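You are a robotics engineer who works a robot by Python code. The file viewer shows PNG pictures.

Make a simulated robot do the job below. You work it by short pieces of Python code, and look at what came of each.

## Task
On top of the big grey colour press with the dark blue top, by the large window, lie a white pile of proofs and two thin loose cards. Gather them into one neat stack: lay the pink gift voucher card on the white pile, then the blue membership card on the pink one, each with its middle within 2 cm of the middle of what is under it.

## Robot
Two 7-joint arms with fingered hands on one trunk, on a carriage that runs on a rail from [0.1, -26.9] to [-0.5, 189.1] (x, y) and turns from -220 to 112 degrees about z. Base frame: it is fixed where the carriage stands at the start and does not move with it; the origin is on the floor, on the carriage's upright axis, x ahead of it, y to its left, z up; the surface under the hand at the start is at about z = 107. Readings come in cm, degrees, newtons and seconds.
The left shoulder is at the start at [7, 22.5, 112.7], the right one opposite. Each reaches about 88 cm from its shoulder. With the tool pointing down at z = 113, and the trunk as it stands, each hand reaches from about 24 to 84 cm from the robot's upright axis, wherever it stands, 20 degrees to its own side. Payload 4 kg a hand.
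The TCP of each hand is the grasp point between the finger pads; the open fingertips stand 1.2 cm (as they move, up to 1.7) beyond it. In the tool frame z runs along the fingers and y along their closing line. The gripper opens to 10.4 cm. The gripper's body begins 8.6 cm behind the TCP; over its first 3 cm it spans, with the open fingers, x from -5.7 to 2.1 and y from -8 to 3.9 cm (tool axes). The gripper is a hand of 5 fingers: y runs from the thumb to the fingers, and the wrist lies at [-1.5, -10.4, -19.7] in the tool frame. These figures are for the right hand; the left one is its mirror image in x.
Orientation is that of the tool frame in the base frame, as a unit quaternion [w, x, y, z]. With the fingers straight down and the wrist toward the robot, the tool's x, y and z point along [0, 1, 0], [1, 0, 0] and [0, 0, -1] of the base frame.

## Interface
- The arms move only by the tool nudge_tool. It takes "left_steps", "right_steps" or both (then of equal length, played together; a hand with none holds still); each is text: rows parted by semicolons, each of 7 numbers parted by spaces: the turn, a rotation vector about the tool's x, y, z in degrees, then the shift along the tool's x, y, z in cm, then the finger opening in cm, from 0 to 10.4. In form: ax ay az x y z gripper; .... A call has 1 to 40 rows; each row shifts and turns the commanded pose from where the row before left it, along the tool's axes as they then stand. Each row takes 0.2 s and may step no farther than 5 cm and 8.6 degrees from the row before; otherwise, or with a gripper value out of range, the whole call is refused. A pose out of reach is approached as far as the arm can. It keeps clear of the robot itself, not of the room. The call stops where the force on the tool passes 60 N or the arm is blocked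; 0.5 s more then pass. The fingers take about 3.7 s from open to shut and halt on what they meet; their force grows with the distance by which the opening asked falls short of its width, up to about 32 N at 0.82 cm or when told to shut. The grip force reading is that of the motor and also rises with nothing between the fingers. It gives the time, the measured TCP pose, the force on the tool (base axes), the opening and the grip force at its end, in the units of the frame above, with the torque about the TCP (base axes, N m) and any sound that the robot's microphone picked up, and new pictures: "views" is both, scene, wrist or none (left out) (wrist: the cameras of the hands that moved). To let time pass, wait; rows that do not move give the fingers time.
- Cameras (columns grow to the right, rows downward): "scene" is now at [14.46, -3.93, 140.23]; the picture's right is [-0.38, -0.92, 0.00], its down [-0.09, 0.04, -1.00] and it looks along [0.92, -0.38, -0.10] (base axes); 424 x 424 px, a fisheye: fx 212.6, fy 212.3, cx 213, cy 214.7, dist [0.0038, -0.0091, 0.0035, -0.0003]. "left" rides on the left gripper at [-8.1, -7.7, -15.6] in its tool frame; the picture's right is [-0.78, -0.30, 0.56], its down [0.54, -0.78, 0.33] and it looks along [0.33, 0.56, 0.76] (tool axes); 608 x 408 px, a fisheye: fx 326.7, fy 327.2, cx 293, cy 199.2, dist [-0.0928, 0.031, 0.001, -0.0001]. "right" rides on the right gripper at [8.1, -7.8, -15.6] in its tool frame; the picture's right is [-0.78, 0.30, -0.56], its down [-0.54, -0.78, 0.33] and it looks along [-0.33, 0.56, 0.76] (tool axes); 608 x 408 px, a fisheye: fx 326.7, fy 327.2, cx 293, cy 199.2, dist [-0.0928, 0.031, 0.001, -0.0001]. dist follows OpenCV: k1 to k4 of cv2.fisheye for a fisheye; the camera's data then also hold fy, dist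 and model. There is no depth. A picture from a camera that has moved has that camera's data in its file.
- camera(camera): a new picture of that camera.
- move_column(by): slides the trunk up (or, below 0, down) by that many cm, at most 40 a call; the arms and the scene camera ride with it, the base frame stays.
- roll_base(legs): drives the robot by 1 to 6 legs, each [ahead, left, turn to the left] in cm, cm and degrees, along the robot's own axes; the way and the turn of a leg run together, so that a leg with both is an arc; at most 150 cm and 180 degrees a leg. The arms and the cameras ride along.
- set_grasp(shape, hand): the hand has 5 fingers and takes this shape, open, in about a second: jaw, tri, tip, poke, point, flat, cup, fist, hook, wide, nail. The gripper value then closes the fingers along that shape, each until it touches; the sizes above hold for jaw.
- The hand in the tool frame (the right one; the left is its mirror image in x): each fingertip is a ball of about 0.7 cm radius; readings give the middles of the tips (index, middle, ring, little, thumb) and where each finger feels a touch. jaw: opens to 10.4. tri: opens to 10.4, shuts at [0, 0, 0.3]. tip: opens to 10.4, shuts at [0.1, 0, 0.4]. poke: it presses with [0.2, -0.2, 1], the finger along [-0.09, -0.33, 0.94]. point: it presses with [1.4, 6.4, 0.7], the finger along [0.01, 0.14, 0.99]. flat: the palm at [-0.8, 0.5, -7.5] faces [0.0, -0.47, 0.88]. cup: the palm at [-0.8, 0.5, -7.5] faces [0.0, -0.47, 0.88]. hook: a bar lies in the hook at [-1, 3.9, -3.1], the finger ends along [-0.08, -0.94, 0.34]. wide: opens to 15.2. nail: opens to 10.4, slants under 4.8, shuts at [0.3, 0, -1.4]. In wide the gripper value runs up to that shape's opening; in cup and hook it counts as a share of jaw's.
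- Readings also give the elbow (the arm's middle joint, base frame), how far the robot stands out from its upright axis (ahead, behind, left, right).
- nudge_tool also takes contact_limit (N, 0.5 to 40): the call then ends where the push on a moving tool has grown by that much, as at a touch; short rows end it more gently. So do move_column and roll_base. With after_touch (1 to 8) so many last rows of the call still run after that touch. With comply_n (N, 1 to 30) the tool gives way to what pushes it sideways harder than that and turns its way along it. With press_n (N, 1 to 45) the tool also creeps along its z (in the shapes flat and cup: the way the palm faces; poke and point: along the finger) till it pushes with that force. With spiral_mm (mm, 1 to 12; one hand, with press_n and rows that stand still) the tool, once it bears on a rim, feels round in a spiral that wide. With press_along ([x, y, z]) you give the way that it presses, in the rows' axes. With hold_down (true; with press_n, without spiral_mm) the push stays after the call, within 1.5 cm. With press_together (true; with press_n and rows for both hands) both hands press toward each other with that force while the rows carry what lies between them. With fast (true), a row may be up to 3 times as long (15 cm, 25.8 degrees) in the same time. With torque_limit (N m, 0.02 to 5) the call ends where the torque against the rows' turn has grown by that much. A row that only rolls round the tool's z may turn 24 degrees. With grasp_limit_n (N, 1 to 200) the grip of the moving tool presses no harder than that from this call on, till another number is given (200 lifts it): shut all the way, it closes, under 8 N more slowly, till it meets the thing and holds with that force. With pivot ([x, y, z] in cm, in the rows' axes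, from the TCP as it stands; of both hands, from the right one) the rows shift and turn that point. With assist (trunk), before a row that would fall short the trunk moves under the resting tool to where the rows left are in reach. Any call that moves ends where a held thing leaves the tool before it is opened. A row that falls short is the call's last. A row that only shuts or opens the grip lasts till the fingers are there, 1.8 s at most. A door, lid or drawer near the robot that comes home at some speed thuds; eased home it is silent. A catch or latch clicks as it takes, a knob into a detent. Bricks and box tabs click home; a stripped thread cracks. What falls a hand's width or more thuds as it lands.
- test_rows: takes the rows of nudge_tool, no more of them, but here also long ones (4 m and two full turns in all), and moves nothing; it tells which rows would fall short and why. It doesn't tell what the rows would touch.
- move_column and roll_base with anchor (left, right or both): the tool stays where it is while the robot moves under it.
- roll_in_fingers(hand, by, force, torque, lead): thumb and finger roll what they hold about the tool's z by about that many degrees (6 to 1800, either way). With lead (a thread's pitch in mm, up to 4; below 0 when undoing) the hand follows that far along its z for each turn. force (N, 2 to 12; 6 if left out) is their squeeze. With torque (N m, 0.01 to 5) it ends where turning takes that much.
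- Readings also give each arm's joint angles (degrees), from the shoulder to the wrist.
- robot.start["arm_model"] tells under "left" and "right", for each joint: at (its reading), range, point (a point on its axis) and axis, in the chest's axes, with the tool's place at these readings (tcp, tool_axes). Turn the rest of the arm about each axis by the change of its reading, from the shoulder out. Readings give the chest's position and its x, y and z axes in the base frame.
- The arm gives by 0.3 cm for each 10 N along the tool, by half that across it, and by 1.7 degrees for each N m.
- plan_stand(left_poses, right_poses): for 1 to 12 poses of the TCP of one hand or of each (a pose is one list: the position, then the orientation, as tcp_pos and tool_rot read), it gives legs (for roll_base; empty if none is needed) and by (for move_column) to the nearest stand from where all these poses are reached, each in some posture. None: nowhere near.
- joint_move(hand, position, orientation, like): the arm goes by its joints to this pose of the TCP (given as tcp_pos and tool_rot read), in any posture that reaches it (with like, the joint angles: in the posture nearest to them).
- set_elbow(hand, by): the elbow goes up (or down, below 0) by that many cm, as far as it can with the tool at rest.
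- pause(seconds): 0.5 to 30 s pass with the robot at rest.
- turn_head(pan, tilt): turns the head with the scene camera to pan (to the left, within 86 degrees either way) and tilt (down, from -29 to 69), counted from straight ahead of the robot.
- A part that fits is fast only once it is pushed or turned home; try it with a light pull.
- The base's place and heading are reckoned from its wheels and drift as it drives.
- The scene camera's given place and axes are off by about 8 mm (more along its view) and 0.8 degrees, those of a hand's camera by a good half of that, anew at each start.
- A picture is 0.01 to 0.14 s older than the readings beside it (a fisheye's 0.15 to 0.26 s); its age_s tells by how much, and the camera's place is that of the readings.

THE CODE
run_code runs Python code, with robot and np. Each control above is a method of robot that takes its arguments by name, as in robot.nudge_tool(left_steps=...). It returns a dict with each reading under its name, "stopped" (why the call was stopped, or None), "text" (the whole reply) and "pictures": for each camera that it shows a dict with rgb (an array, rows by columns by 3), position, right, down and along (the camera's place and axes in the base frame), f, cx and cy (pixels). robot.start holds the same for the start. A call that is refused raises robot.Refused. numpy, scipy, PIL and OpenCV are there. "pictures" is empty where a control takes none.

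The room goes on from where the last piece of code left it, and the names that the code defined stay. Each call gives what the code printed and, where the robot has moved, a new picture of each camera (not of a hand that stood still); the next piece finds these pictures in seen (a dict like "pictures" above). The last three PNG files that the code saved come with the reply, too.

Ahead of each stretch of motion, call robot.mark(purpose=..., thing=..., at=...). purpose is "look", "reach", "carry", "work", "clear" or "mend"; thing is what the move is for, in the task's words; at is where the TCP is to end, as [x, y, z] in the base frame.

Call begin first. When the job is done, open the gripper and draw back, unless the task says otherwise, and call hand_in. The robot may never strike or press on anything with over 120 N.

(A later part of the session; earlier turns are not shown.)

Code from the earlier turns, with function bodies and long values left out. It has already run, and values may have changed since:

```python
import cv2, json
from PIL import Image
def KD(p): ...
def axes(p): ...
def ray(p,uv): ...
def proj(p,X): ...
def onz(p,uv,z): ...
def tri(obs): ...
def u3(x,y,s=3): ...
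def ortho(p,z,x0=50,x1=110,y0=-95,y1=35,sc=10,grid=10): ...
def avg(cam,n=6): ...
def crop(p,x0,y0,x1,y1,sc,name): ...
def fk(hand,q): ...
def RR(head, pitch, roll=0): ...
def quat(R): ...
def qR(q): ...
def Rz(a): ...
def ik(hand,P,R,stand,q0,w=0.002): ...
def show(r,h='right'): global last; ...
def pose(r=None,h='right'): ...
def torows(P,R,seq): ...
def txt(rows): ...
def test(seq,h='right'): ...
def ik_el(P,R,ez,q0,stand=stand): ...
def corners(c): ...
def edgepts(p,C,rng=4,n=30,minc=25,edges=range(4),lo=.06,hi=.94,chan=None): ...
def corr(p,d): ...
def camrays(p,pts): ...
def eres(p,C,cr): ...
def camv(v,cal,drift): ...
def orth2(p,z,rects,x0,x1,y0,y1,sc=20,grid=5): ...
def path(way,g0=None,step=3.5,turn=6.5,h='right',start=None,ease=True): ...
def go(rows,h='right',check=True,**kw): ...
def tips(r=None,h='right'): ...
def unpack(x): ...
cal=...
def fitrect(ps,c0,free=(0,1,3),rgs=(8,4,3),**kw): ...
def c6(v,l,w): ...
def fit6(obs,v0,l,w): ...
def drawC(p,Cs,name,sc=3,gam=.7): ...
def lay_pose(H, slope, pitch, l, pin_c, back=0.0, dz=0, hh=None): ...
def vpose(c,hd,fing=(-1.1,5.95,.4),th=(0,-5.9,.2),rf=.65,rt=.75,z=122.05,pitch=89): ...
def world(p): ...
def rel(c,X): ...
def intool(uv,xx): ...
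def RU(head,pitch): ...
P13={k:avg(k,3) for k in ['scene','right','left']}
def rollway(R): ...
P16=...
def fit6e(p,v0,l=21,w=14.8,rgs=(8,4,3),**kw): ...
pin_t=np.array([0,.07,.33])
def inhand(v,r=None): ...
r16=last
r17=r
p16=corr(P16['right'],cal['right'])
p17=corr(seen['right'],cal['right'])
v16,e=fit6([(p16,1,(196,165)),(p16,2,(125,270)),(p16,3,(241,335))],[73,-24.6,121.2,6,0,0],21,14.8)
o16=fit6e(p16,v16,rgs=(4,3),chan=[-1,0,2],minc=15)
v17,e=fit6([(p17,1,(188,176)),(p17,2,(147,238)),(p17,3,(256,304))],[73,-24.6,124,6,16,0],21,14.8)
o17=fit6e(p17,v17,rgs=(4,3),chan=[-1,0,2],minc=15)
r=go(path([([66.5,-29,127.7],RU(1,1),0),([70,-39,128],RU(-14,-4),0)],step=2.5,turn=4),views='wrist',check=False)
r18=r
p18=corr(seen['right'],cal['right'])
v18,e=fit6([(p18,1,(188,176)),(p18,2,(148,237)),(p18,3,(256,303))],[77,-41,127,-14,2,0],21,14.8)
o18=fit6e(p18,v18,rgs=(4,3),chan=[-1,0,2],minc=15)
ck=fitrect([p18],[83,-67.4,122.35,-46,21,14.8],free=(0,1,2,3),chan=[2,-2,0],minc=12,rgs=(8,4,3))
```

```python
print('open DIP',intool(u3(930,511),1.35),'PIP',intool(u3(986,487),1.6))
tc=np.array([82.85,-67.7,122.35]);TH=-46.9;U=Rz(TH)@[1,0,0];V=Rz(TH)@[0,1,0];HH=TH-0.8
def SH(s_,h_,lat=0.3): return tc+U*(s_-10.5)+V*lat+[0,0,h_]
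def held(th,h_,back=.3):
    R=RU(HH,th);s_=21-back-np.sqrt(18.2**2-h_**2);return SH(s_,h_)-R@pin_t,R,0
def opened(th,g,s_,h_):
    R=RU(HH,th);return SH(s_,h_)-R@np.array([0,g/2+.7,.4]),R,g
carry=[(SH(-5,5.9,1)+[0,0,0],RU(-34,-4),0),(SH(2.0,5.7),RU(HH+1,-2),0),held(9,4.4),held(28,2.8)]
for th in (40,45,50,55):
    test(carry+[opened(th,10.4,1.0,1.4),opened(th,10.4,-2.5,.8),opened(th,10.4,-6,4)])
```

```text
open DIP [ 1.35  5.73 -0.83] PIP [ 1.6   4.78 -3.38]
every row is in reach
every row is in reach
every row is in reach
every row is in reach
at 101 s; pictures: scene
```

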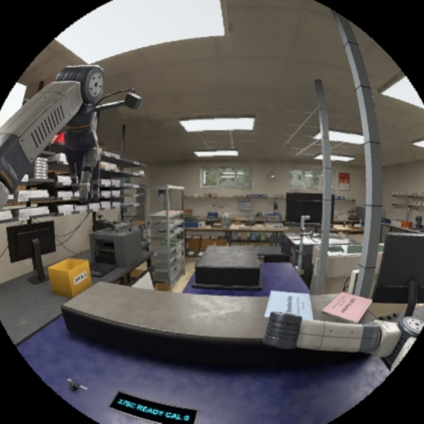

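```python
carry[-1]=held(28,2.6)
robot.mark(purpose='carry',thing='blue membership card',at=carry[-1][0].round(1).tolist())
rows=path(carry,step=2.4,turn=3.6);print(len(rows))
r=go(rows,views='wrist');P19=dict(r['pictures']);r19=r
print(rel([*SH(0,0,0),TH],tips()))
```

```text
21
stopped None t 105.8
  tcp_pos [77.66, -61.51, 125.12]
  tool_rot [0.188, -0.311, 0.798, -0.48]
  force [-0.2, -1.0, 0.2]
  moment [-0.02, -0.02, 0.01]
  finger_gap 0.0
  finger_force 8.2
  fingertips [[0.89, 0.75, 0.42], [-0.93, 0.8, 0.36], [-2.44, -0.41, -6.58], [-3.73, -0.51, -7.2], [-0.05, -0.5, 0.31]]
  joint angles [78.5, 74.6, -60.7, 77.2, 57.7, -100.6, -107.6]
  elbow [42.88, -65.51, 134.55]
  chest [0.06, -26.87, 135.6] [0.19, -26.8, 30.3]
  + right_touch [[0.9, 0.2, 0.29], [-0.94, 0.22, 0.24], None, None, [-0.02, 0.01, 0.51]]
  + right joints allow a turn about the tool's z of [210.0, -100.0]
[[ 2.45 -0.45  1.91]
 [ 2.39  1.37  1.9 ]
 [-3.17  2.92  6.22]
 [-3.66  4.21  6.6 ]
 [ 2.94  0.49  3.07]]
at 106 s; pictures: scene, right
```

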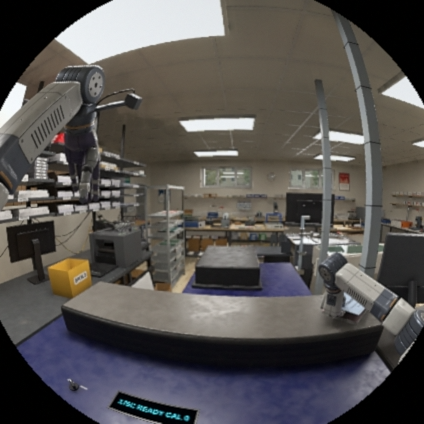

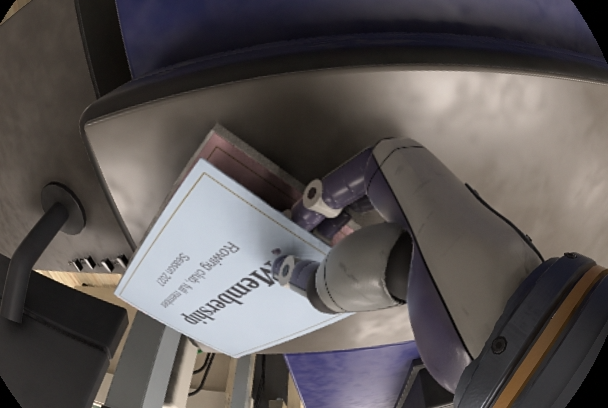

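```python
p19=corr(seen['right'],cal['right'])
v19,e=fit6([(p19,1,(201,158)),(p19,2,(115,293)),(p19,3,(234,357))],[83,-67.5,124,-47,8,0],21,14.8);o19=fit6e(p19,v19,rgs=(4,3),chan=[-1,0,2],minc=15);print(o19,inhand(o19[0],r19));print(rel([*SH(0,0,0),TH],c6(o19[0],21,14.8)))
print('pink near corner',rel([*SH(0,0,0),TH],onz(p19,(213,129),122.45)))
drawC(p19,[c6(o19[0],21,14.8),corners([*tc[:2],122.45,TH,21,14.8])],'a.png',gam=.8)
```

```text
(array([ 82.59, -67.81, 123.56, -48.32,  10.6 ,  -0.2 ]), 107, 0.08) [-7.84  0.51 -0.1 ]
[[ 0.27  7.39  3.12]
 [-0.09 -7.41  3.17]
 [20.54 -7.92 -0.69]
 [20.9   6.87 -0.74]]
pink near corner [-0.28 -7.65  0.1 ]
at 106 s; pictures: a.png
```

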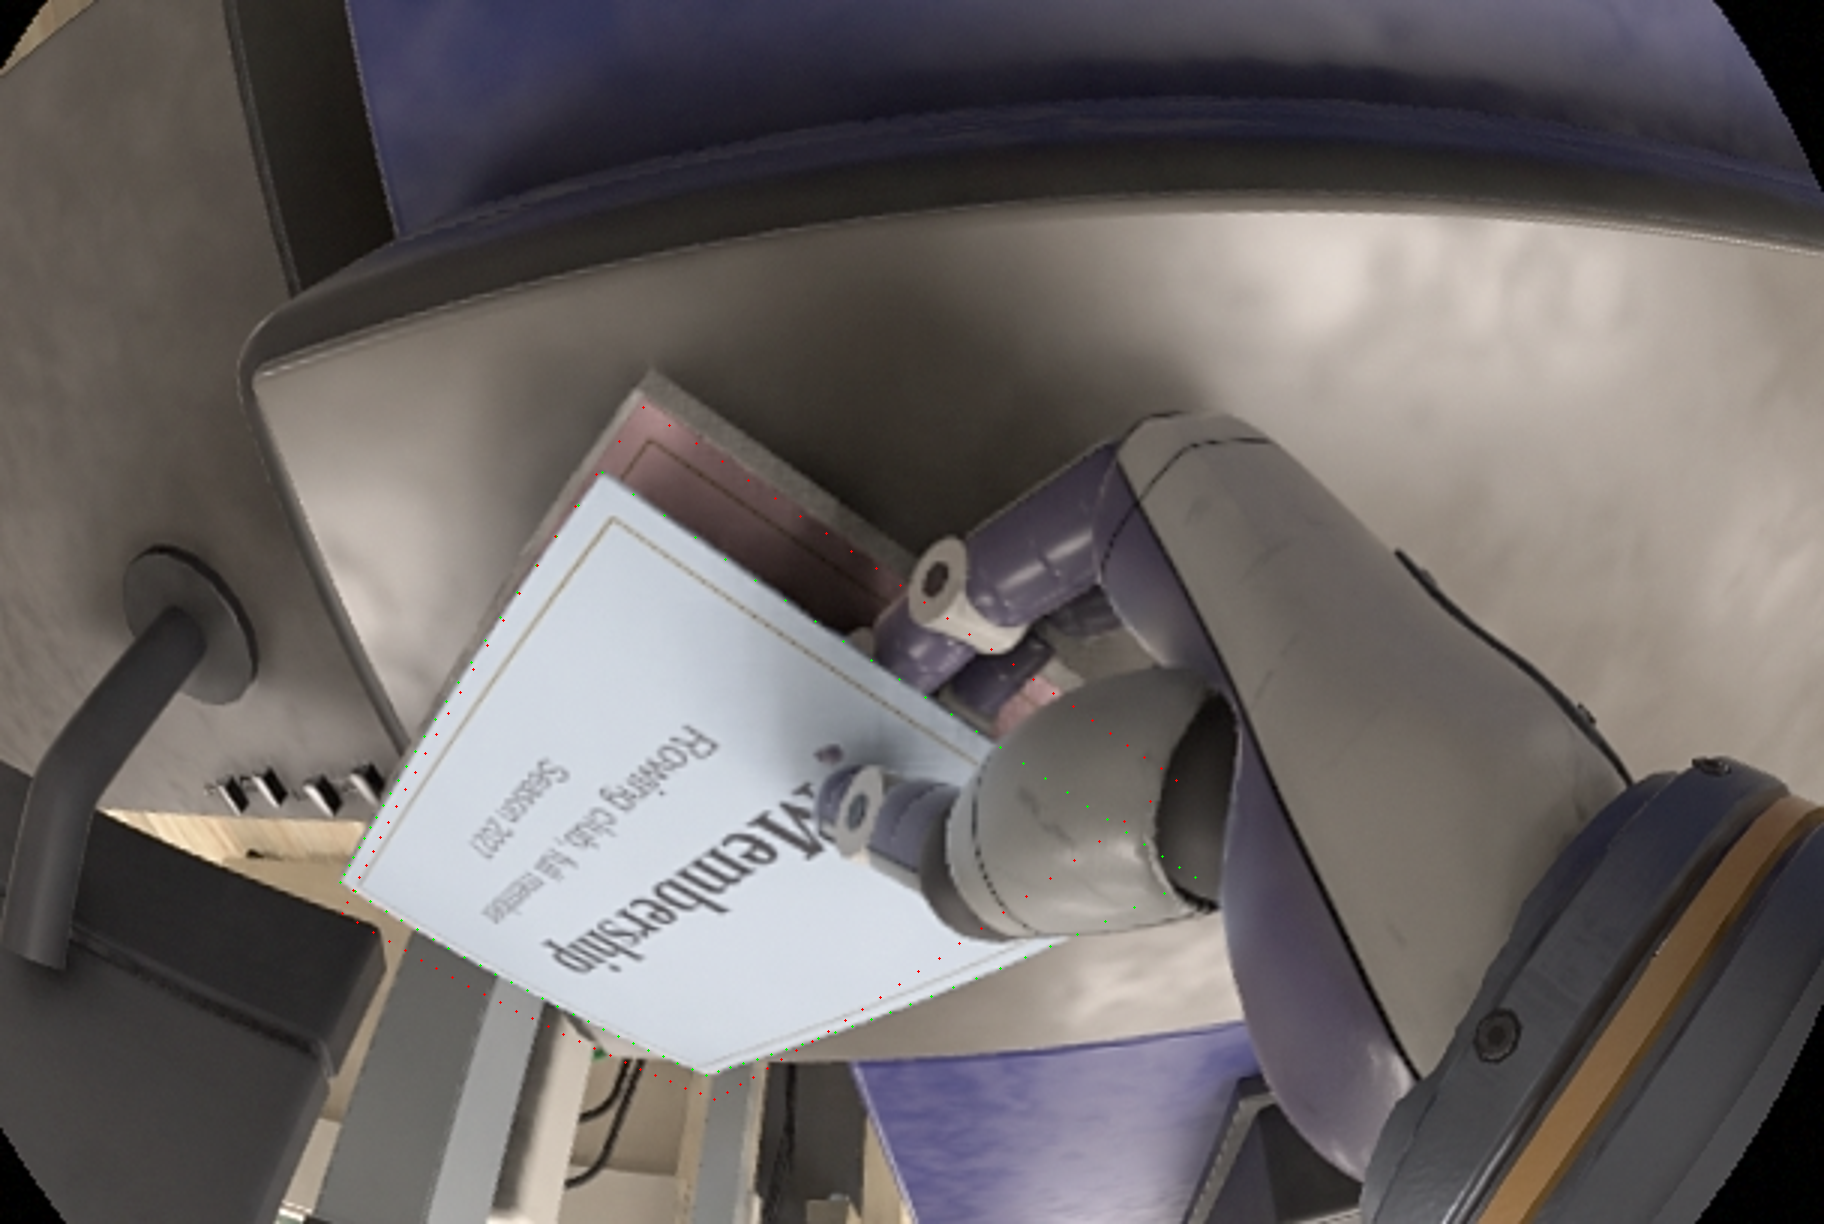

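```python
P,R=pose();seq=[];n=19
for i in range(1,n+1):
    t=i/n;g=10.4*t
    PP,RRr,_=opened(28+14*t,g,2.42-1.4*t**1.3,1.9-.55*t);seq.append((PP+V*.12,RRr,g))
for s_,h_ in [(.6,1.25),(.15,1.15),(-.3,1.0),(-.7,.8),(-1.15,.65),(-1.7,.6),(-2.3,.6),(-2.7,.6)]:
    PP,RRr,g=opened(42,10.4,s_,h_);seq.append((PP+V*.12,RRr,g))
robot.mark(purpose='clear',thing='blue membership card',at=seq[-1][0].round(1).tolist())
r=go(torows(P,R,seq));print(rel([*SH(0,0,0),TH],tips()))
P20={k:avg(k,2) for k in ['scene','right']}
Image.fromarray(np.hstack([orth2(corr(P20[k],cal[k]),122.5,[[*tc,TH,21,14.8]],62,100,-85,-48,20) for k in P20])).save('a.png')
crop(P20['right'],0,60,450,408,3,'b.png')
```

```text
stopped None t 111.5
  tcp_pos [76.6, -60.52, 127.51]
  tool_rot [0.146, -0.33, 0.851, -0.381]
  force [0.0, 0.0, -0.1]
  moment [-0.01, -0.01, 0.0]
  finger_gap 10.38
  finger_force 0.0
  fingertips [[0.96, 5.94, 0.3], [-0.84, 5.96, 0.41], [-2.55, -0.78, -5.56], [-3.8, -0.86, -6.23], [-0.04, -5.9, 0.2]]
  joint angles [84.3, 69.6, -55.8, 65.6, 64.0, -111.1, -114.4]
  elbow [44.88, -62.98, 135.37]
  chest [0.05, -26.87, 135.6] [0.19, -26.8, 30.3]
  + right joints allow a turn about the tool's z of [210.0, -80.0]
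[[-2.76 -0.58  0.54]
 [-2.67  1.22  0.44]
 [-2.6   2.95  9.44]
 [-3.03  4.21  9.94]
 [ 5.07  0.34  9.42]]
at 111 s; pictures: scene, right, a.png, b.png
```

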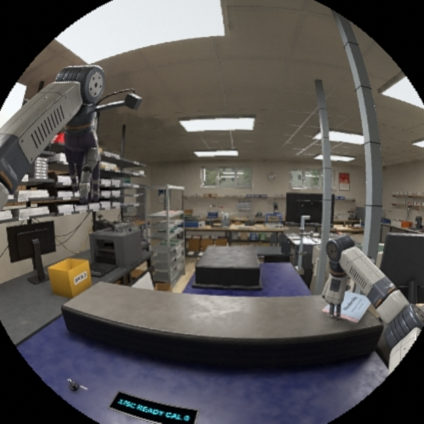

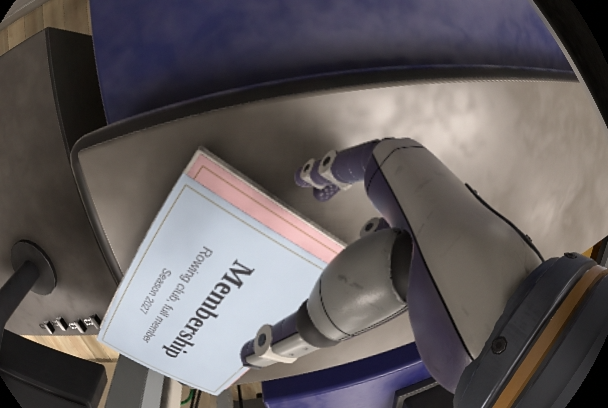

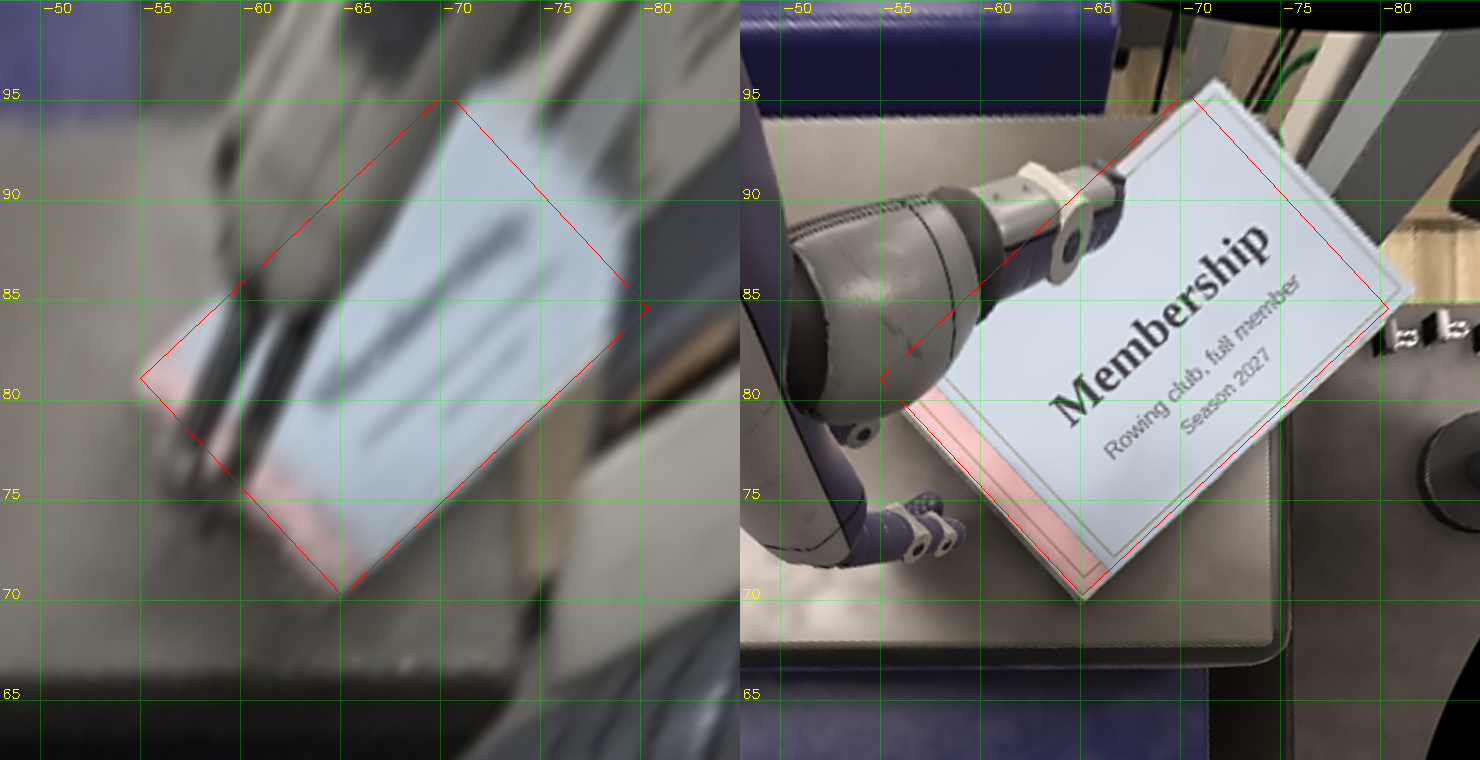

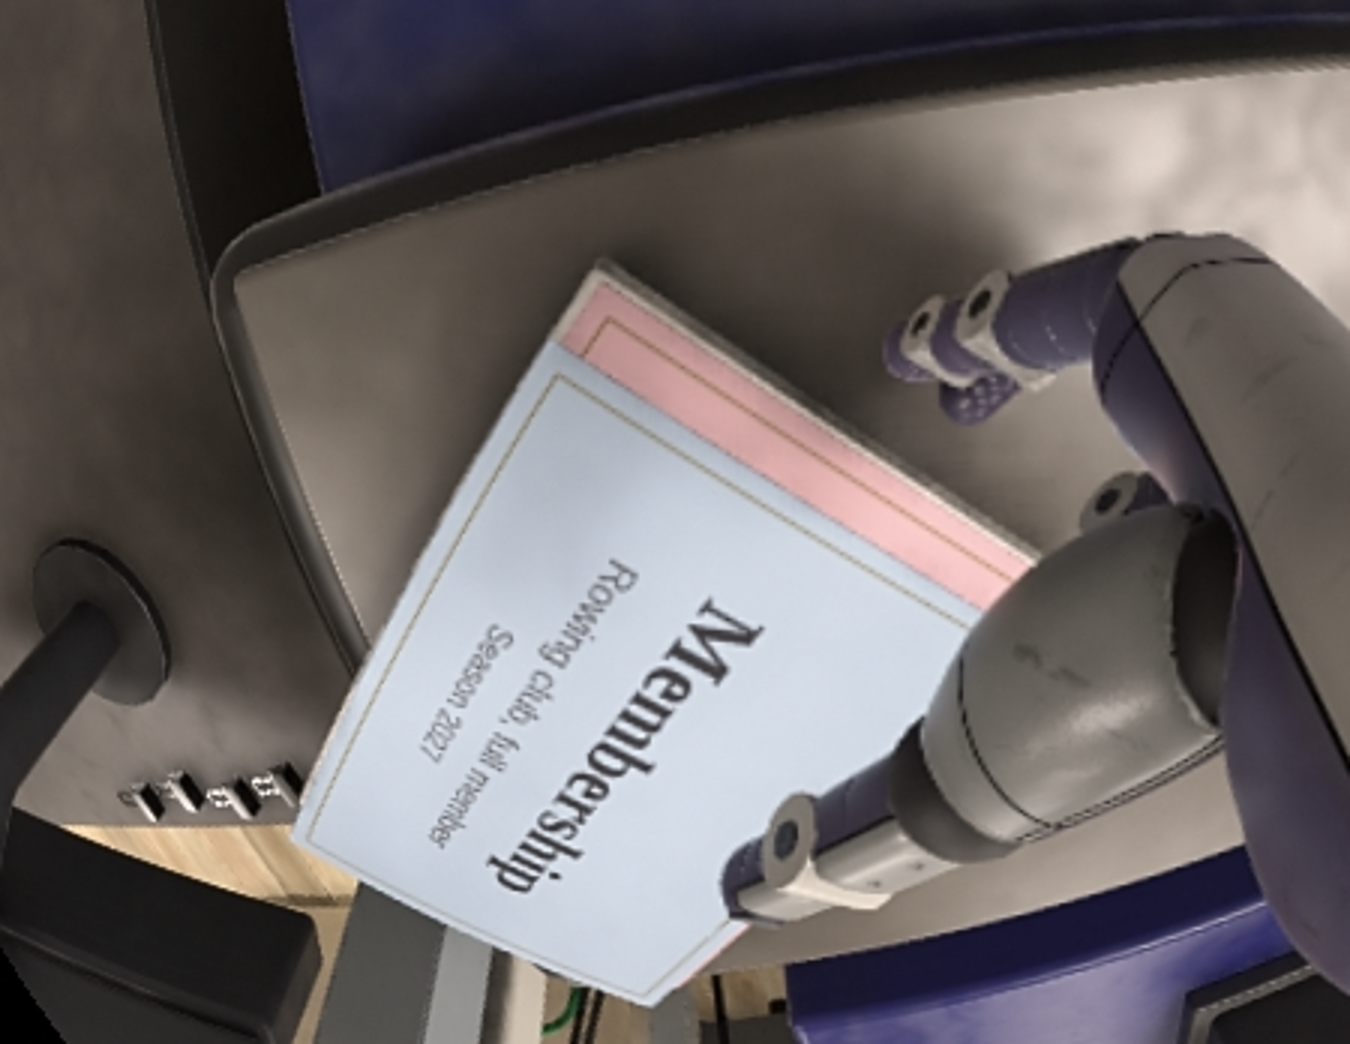

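```python
def op(s_,h_,lat=0):
    PP,RRr,g=opened(42,10.4,s_,h_);return PP+V*lat,RRr,g
robot.mark(purpose='mend',thing='blue membership card',at=op(3.3,.6)[0].round(1).tolist())
P,R=pose()
rows=path([op(-1.2,1.6),op(2.5,2.0,-.3),op(4.8,1.5,-.5)],step=1.2)
r=go(rows)
P,R=pose()
r=go(torows(P,R,[(P+[0,0,-d],R,10.4) for d in (.35,.6,.8,.95,1.1,1.25,1.4,1.55)]),contact_limit=2.5);print(rel([*SH(0,0,0),TH],tips()))
P21={k:avg(k,2) for k in ['right']}
Image.fromarray(orth2(corr(P21['right'],cal['right']),122.5,[[*tc,TH,21,14.8]],62,100,-85,-48,25)).save('a.png')
```

```text
stopped None t 113.7
  tcp_pos [81.13, -66.35, 128.59]
  tool_rot [0.145, -0.329, 0.852, -0.379]
  force [0.0, -0.2, -0.5]
  moment [0.02, -0.02, 0.02]
  finger_gap 10.38
  finger_force 0.1
  fingertips [[0.96, 5.94, 0.3], [-0.84, 5.96, 0.41], [-2.55, -0.78, -5.56], [-3.8, -0.86, -6.23], [-0.04, -5.9, 0.2]]
  joint angles [94.1, 61.4, -57.9, 38.6, 53.2, -105.8, -133.0]
  elbow [47.15, -59.09, 137.76]
  chest [0.05, -26.87, 135.6] [0.19, -26.8, 30.3]
  + right joints allow a turn about the tool's z of [250.0, -50.0]
stopped stopped in row 6 (right hand): the force on the tool changed by as much as was asked; the commanded pose now lies on the row's line, as far along as the tool got t 115.4
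  tcp_pos [81.13, -66.37, 127.67]
  tool_rot [0.144, -0.33, 0.853, -0.377]
  force [-0.8, 0.7, 1.6]
  moment [0.02, 0.01, 0.02]
  finger_gap 10.37
  finger_force 0.0
  fingertips [[0.96, 5.94, 0.3], [-0.9, 5.89, 0.43], [-2.55, -0.78, -5.56], [-3.8, -0.86, -6.23], [-0.04, -5.9, 0.2]]
  joint angles [92.5, 61.8, -57.5, 39.4, 53.9, -105.3, -132.5]
  elbow [47.13, -59.19, 137.34]
  chest [0.03, -26.87, 135.6] [0.19, -26.81, 30.3]
  + right_touch [None, [-1.36, 6.04, 1.17], None, None, None]
  + right joints allow a turn about the tool's z of [250.0, -50.0]
  + stopped in row 6 (right hand) the force on the tool changed by as much as was asked; the commanded pose now lies on the row's line, as far along as the tool got
[[ 4.56 -1.26  0.73]
 [ 4.72  0.59  0.68]
 [ 4.81  2.27  9.64]
 [ 4.39  3.53 10.14]
 [12.48 -0.36  9.54]]
at 115 s; pictures: scene, right, a.png
```

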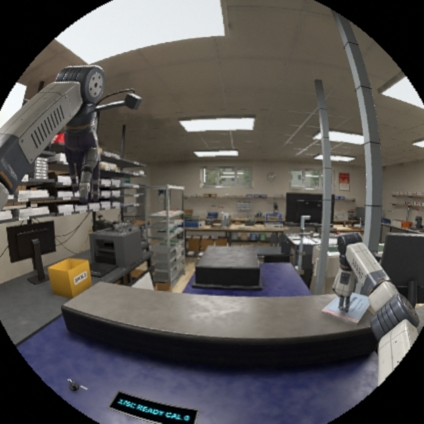

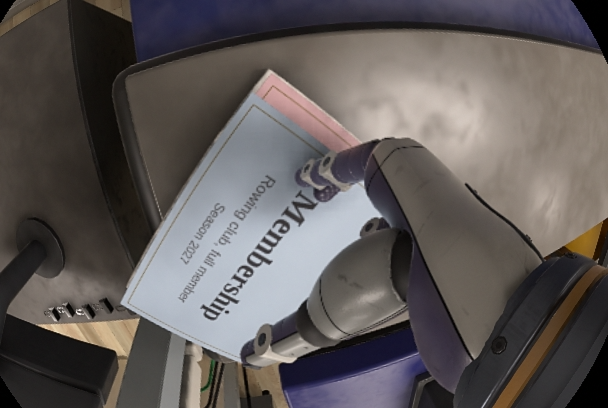

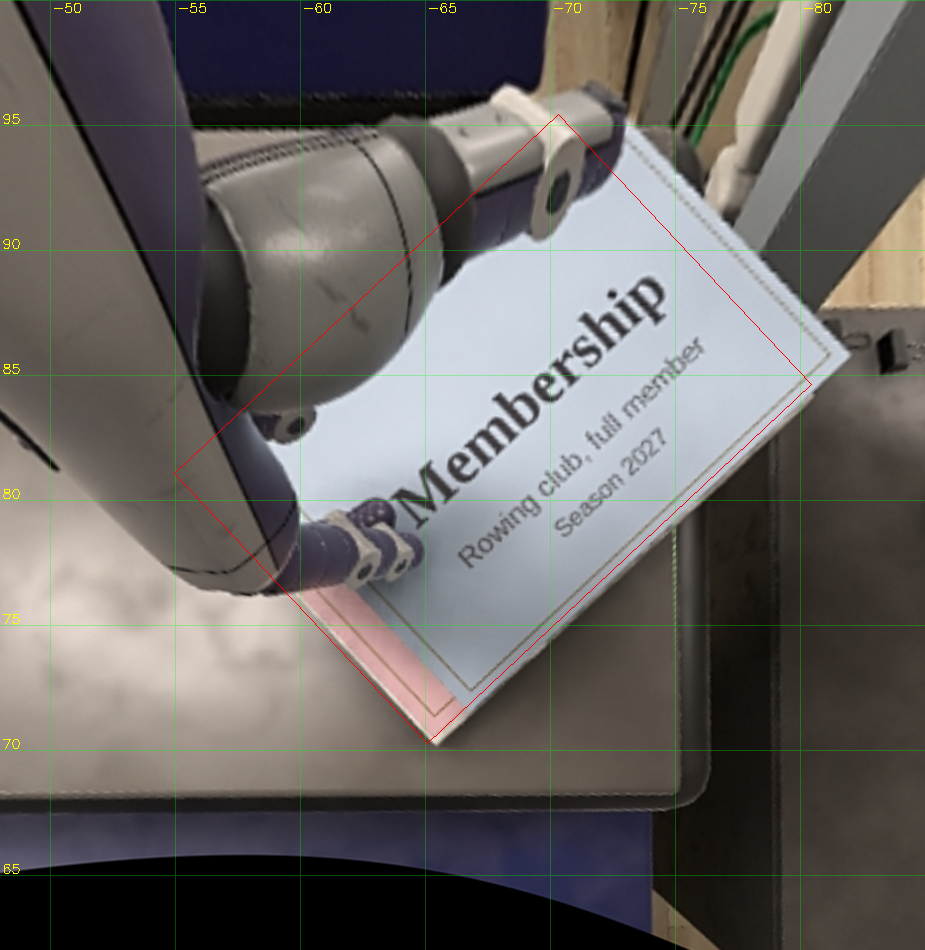

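```python
P,R=pose();T=P-1.8*U+.1*V
r=go(path([(T,R,10.4)],step=.35),press_n=3,press_along=(R.T@[0,0,-1]).round(3).tolist());print(rel([*SH(0,0,0),TH],tips()))
P22={k:avg(k,2) for k in ['right']}
Image.fromarray(orth2(corr(P22['right'],cal['right']),122.5,[[*tc,TH,21,14.8]],62,100,-85,-48,25)).save('a.png')
```

```text
stopped None t 117.4
  tcp_pos [79.95, -65.07, 127.73]
  tool_rot [0.145, -0.328, 0.853, -0.379]
  force [0.4, -0.9, 3.3]
  moment [0.09, 0.01, -0.03]
  finger_gap 10.26
  finger_force 0.1
  fingertips [[0.89, 5.75, 0.38], [-0.9, 5.89, 0.43], [-2.55, -0.78, -5.56], [-3.8, -0.86, -6.23], [-0.04, -5.9, 0.2]]
  joint angles [89.3, 64.6, -56.1, 47.4, 56.5, -107.3, -127.6]
  elbow [46.29, -60.62, 136.37]
  chest [-0.0, -26.86, 135.6] [0.19, -26.8, 30.3]
  + right_touch [None, [-1.16, 5.96, 1.2], None, None, None]
  + right joints allow a turn about the tool's z of [230.0, -60.0]
[[ 3.01 -1.15  0.86]
 [ 2.98  0.64  0.72]
 [ 3.05  2.3   9.68]
 [ 2.63  3.56 10.19]
 [10.7  -0.35  9.62]]
at 117 s; pictures: scene, right, a.png
```

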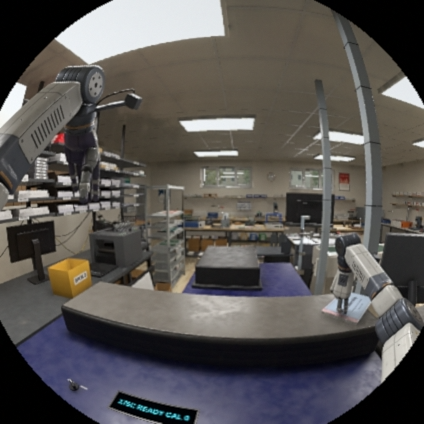

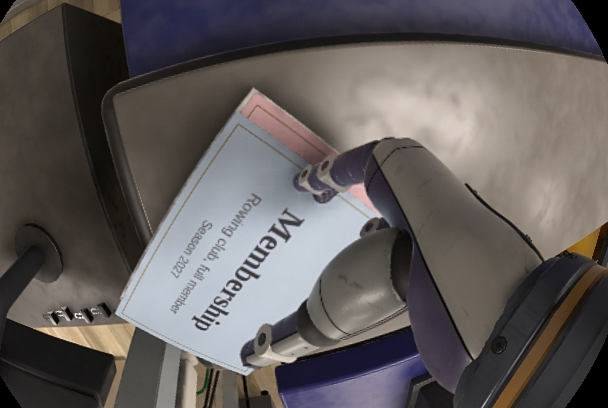

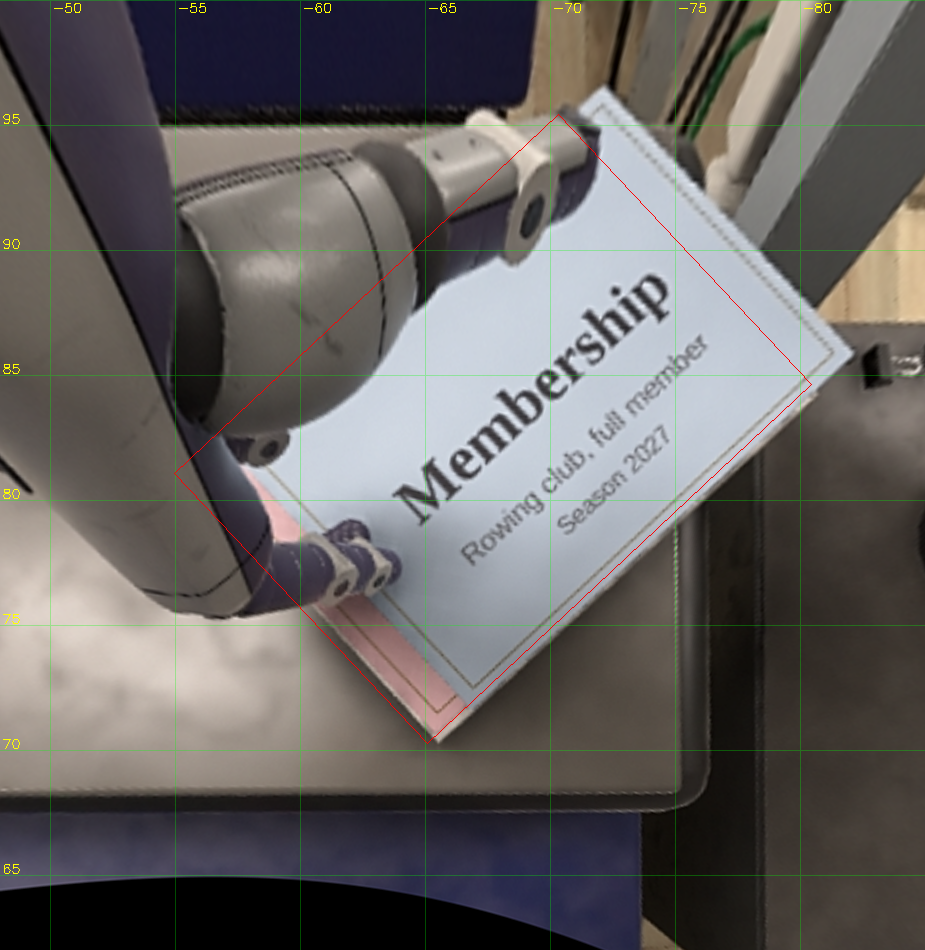

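```python
robot.mark(purpose='mend',thing='blue membership card',at=SH(24.2,0.2,0).round(1).tolist())
P,R=pose()
r=go(path([(P+[0,0,1.5],R,10.4),(P+[0,0,6],RU(HH,30),10.4)],step=2.5,turn=5))
r=robot.set_grasp(shape='poke',hand='right');show(r)
FP=np.array(r['right_fingertips'])
for pit in (50,55,60,65): print(pit,(FP@RR(0,pit).T).round(2).tolist())
q1=np.array(last['right_joint angles'])
for hd,pit in ((-30,55),(-30,60),(-40,55)):
    Rk=RR(hd,pit);Pk=SH(24.5,0,-.3)-Rk@FP[0]
    q3,e3,pts=ik_el(Pk,Rk,134,q1+[0,0,0,0,0,0,180]);q2,e,pts=ik_el(Pk+[0,0,8],Rk,137,q1+[0,0,0,0,0,0,180]);print(hd,pit,q2,e,q3,e3)
```

```text
stopped None t 118.8
  tcp_pos [80.1, -65.14, 133.58]
  tool_rot [0.179, -0.312, 0.81, -0.464]
  force [1.6, 1.1, -0.2]
  moment [-0.01, -0.03, -0.01]
  finger_gap 10.27
  finger_force 0.0
  fingertips [[0.89, 5.75, 0.38], [-0.94, 5.89, 0.38], [-2.55, -0.78, -5.56], [-3.8, -0.86, -6.23], [-0.04, -5.9, 0.2]]
  joint angles [92.5, 66.5, -57.3, 57.8, 49.0, -108.2, -124.3]
  elbow [45.52, -61.57, 137.38]
  chest [0.05, -26.87, 135.6] [0.19, -26.8, 30.3]
  + right joints allow a turn about the tool's z of [330.0, -70.0]
stopped None t 120.4
  tcp_pos [80.11, -65.13, 133.57]
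  tool_rot [0.179, -0.311, 0.81, -0.464]
  force [-0.1, 0.0, -0.2]
  moment [0.03, 0.01, -0.02]
  finger_gap 0.0
  finger_force 0.0
  fingertips [[0.18, 0.44, 0.37], [-0.9, -0.33, -4.18], [-2.5, -0.75, -5.2], [-3.8, -0.8, -5.44], [1.11, 0.13, -3.95]]
  joint angles [92.5, 66.4, -57.2, 57.8, 49.1, -108.2, -124.4]
  elbow [45.52, -61.57, 137.38]
  chest [0.05, -26.88, 135.6] [0.19, -26.81, 30.3]
50 [[0.57, 0.18, -0.0], [-2.94, -0.9, 2.99], [-3.92, -2.5, 3.5], [-4.11, -3.8, 3.65], [-2.44, 1.11, 3.11]]
55 [[0.57, 0.18, -0.05], [-2.67, -0.9, 3.23], [-3.6, -2.5, 3.83], [-3.78, -3.8, 4.0], [-2.16, 1.11, 3.31]]
60 [[0.57, 0.18, -0.1], [-2.38, -0.9, 3.45], [-3.25, -2.5, 4.13], [-3.41, -3.8, 4.31], [-1.86, 1.11, 3.49]]
65 [[0.56, 0.18, -0.15], [-2.07, -0.9, 3.65], [-2.88, -2.5, 4.4], [-3.02, -3.8, 4.59], [-1.55, 1.11, 3.63]]
-30 55 [ 98.04  77.47 -90.3   46.17  37.57 -37.47  51.39] 1.8161911409548374e-14 [ 76.59  77.7  -77.61  46.74  29.13 -32.31  64.59] 1.0742915158360104e-10
-30 60 [ 94.95  74.18 -80.41  39.89  43.55 -41.26  39.16] 6.086368569707299e-14 [ 77.44  75.3  -72.92  41.86  39.08 -34.93  50.35] 2.4180153033903818e-09
-40 55 [ 95.95  73.16 -87.85  43.95  27.75 -47.14  62.07] 2.672147272927908e-09 [ 79.99  73.47 -81.03  44.56  22.45 -43.11  73.69] 9.506773048018498e-11
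at 120 s; pictures: scene, right
```

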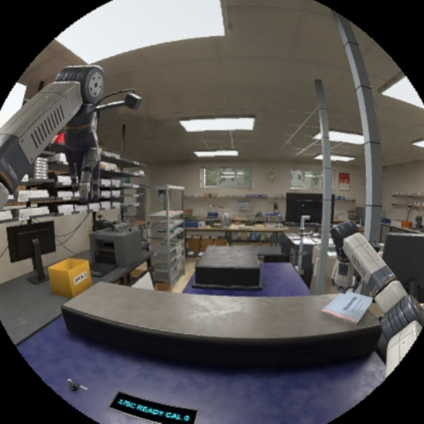

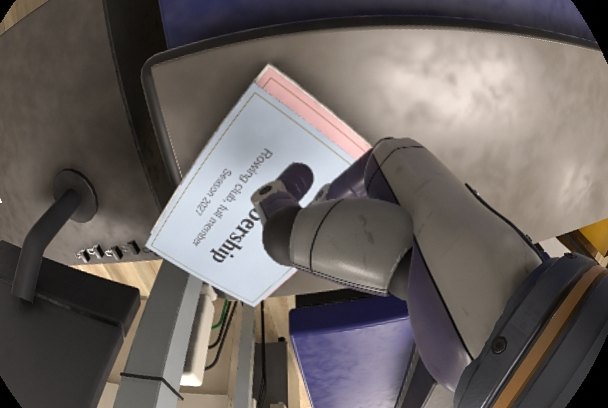

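```python
p=corr(seen['right'],cal['right'])
cbl=fitrect([p],[*(tc+1.9*U)[:2],122.55,-47.8,21,14.8],free=(0,1,2,3),chan=[-1,0,2],minc=10,rgs=(8,4,3));print(cbl,rel([*SH(0,0,0),TH],corners(cbl[0])))
print('thumb IP',intool((265,192),2.3))
Rk=RR(-35,62);Pk=SH(24.7,-.05,-.5)-Rk@FP[0];print(Pk)
q2,e,pts=ik_el(Pk+[0,0,7],Rk,137,q1+[0,0,0,0,0,0,180]);print(q2,e)
HP=np.vstack([FP,[[8.1,-7.8,-15.6],[2,-5,-9]]])
for t in np.linspace(0,1,9):
    pp,rr,pts=fk('right',q1+(q2-q1)*t);print(world(pp),world(pp+HP@rr.T)[:,2].min().round(1),world(pts[3]),world(pts[5]))
```

```text
(array([ 83.94, -69.48, 122.37, -46.85,  21.  ,  14.8 ]), 97, 0.19) [[ 2.04  6.97  0.02]
 [ 2.05 -7.83  0.02]
 [23.05 -7.81  0.02]
 [23.04  6.99  0.02]]
thumb IP [2.3  4.85 2.83]
[ 91.62 -78.23 122.42]
[ 94.16  71.18 -79.51  36.15  40.05 -44.82  43.21] 5.414938082036908e-14
[ 80.08 -65.13 133.73] 133.2 [ 45.8  -61.68 137.45] [ 73.29 -55.47 152.73]
[ 81.06 -67.36 132.79] 132.2 [ 45.63 -61.94 137.41] [ 74.09 -56.84 151.27]
[ 81.97 -69.3  131.71] 131.1 [ 45.46 -62.2  137.36] [ 74.75 -58.31 149.81]
[ 83.03 -70.98 130.57] 130.0 [ 45.28 -62.45 137.31] [ 75.27 -59.89 148.38]
[ 84.35 -72.49 129.52] 129.0 [ 45.1  -62.71 137.26] [ 75.63 -61.54 146.98]
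[ 85.98 -73.91 128.74] 128.3 [ 44.91 -62.98 137.2 ] [ 75.85 -63.28 145.62]
[ 87.84 -75.33 128.4 ] 128.1 [ 44.72 -63.24 137.14] [ 75.92 -65.09 144.32]
[ 89.78 -76.77 128.61] 128.4 [ 44.53 -63.5  137.07] [ 75.83 -66.95 143.09]
[ 91.59 -78.23 129.42] 129.3 [ 44.33 -63.77 137.  ] [ 75.59 -68.87 141.94]
at 120 s; pictures: none, as the robot has not moved
```

```python
r=robot.joint_move(hand='right',position=(Pk+[0,0,7]).tolist(),orientation=quat(Rk),like=q2.round(1).tolist());show(r)
print(rel([*SH(0,0,0),TH],tips()))
r=go(path([(Pk+[0,0,1.5],Rk,10.4)],step=2));print(rel([*SH(0,0,0),TH],tips()))
```

```text
stopped None t 124.2
  tcp_pos [91.56, -78.31, 129.39]
  tool_rot [0.215, 0.86, 0.449, 0.112]
  force [0.3, -0.3, -0.4]
  moment [0.0, 0.0, -0.02]
  finger_gap 0.0
  finger_force 0.1
  fingertips [[0.22, 0.13, 0.35], [-0.86, -0.29, -4.68], [-2.5, -0.73, -5.48], [-3.75, -0.83, -6.14], [0.61, -0.33, -4.11]]
  joint angles [90.2, 70.5, -71.0, 35.2, 37.0, -45.3, 40.8]
  elbow [44.63, -63.22, 136.19]
  chest [0.02, -26.81, 135.55] [0.19, -26.81, 30.3]
[[24.43 -0.62  6.79]
 [21.97 -2.24 11.03]
 [21.57 -4.   11.53]
 [21.44 -5.31 12.07]
 [21.9  -0.76 10.51]]
stopped None t 125.4
  tcp_pos [91.67, -78.2, 123.98]
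  tool_rot [0.216, 0.86, 0.448, 0.112]
  force [0.4, 0.4, 0.3]
  moment [0.02, -0.01, -0.01]
  finger_gap 0.0
  finger_force 0.1
  fingertips [[0.22, 0.13, 0.35], [-0.86, -0.29, -4.68], [-2.5, -0.73, -5.48], [-3.75, -0.83, -6.14], [0.61, -0.33, -4.11]]
  joint angles [81.5, 71.8, -71.4, 37.2, 36.8, -41.0, 48.7]
  elbow [44.05, -64.05, 134.46]
  chest [0.03, -26.81, 135.55] [0.19, -26.8, 30.3]
  + right joints allow a turn about the tool's z of [30.0, -20.0]
[[24.42 -0.46  1.38]
 [21.96 -2.08  5.62]
 [21.55 -3.84  6.12]
 [21.41 -5.15  6.65]
 [21.88 -0.6   5.1 ]]
at 125 s; pictures: scene, right
```

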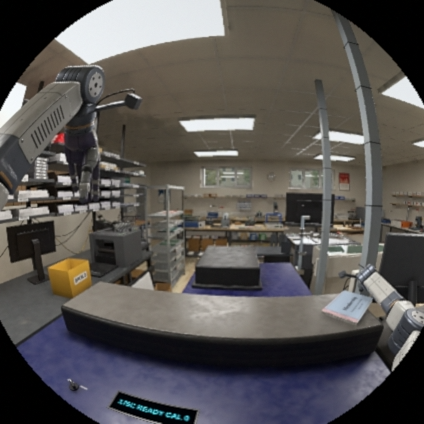

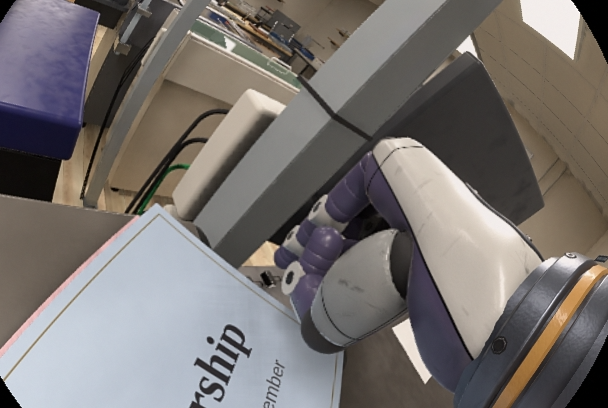

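```python
def orthSH(p,z=122.5,sc=30,s0=-4,s1=27,l0=-11,l1=11):
    ss=s1-(np.arange(int((s1-s0)*sc))+.5)/sc;ls=l1-(np.arange(int((l1-l0)*sc))+.5)/sc
    X=SH(0,z-tc[2],0)+ss[:,None,None]*U+ls[None,:,None]*V;uv=proj(p,X).astype(np.float32)
    im=cv2.remap(np.ascontiguousarray(p['rgb']),uv[...,0],uv[...,1],cv2.INTER_CUBIC)
    for a in range(s0,s1):
        y=int((s1-a)*sc);cv2.line(im,(0,y),(25,y),(0,255,0),1);cv2.putText(im,str(a),(27,y+4),0,.4,(255,255,0),1)
    cv2.rectangle(im,(int((l1-7.4)*sc),int((s1-21)*sc)),(int((l1+7.4)*sc),int(s1*sc)),(255,0,0),1)
    return im
p=corr(avg('right',2),cal['right']);Image.fromarray(orthSH(p)).save('a.png')
```

```text
at 125 s; pictures: a.png
```

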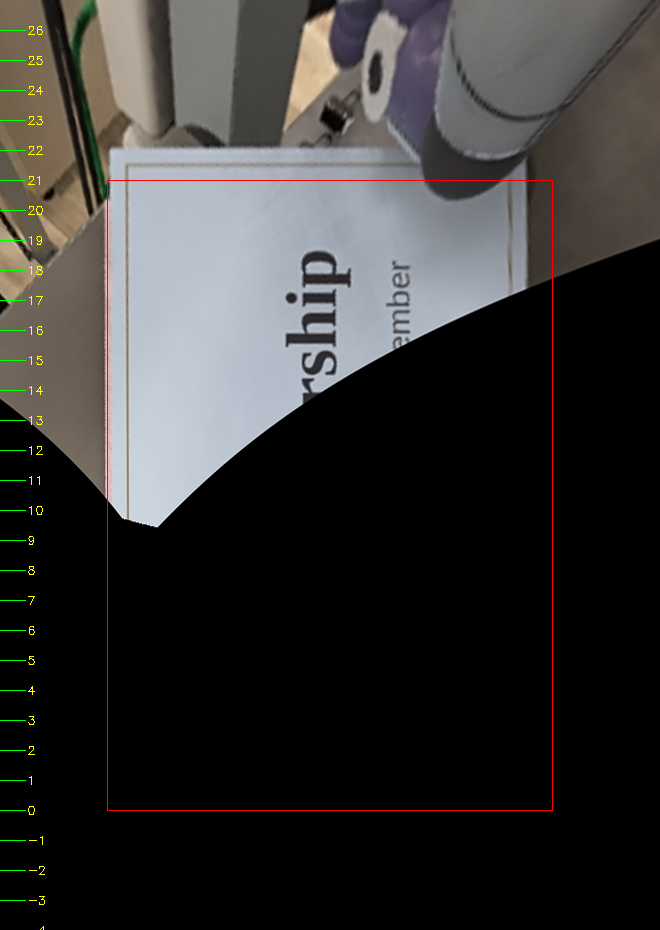

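```python
fi=np.array(last['right_fingertips'][0])
def pk(s_,h_,lat=-.1): return SH(s_,h_,lat)-Rk@fi,Rk,10.4
robot.mark(purpose='mend',thing='blue membership card',at=pk(21.7,-.1)[0].round(1).tolist())
r=go(path([pk(24.2,0.0,-.2),pk(23.6,-.1),pk(21.7,-.1)],step=.4)+[[0,0,0,0,0,0,10.4]],contact_limit=2.5);print(rel([*SH(0,0,0),TH],tips()))
P23={k:avg(k,2) for k in ['scene','right']}
Image.fromarray(np.hstack([orthSH(corr(P23[k],cal[k])) for k in P23])).save('a.png')
```

```text
stopped None t 128.3
  tcp_pos [90.19, -75.92, 122.47]
  tool_rot [0.216, 0.86, 0.448, 0.111]
  force [1.3, -0.7, -0.2]
  moment [0.01, 0.03, 0.0]
  finger_gap 0.0
  finger_force 0.1
  fingertips [[0.22, 0.13, 0.35], [-0.86, -0.29, -4.68], [-2.5, -0.73, -5.48], [-3.75, -0.83, -6.14], [0.61, -0.33, -4.11]]
  joint angles [79.8, 77.0, -76.6, 50.2, 34.0, -45.2, 60.2]
  elbow [41.99, -65.96, 134.38]
  chest [0.14, -26.87, 135.65] [0.19, -26.81, 30.3]
  + right_touch [[0.31, -0.39, 0.15], None, None, None, None]
  + right joints allow a turn about the tool's z of [50.0, -20.0]
[[21.75  0.02 -0.13]
 [19.28 -1.6   4.11]
 [18.87 -3.36  4.62]
 [18.74 -4.66  5.15]
 [19.21 -0.11  3.59]]
at 128 s; pictures: scene, right, a.png
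```

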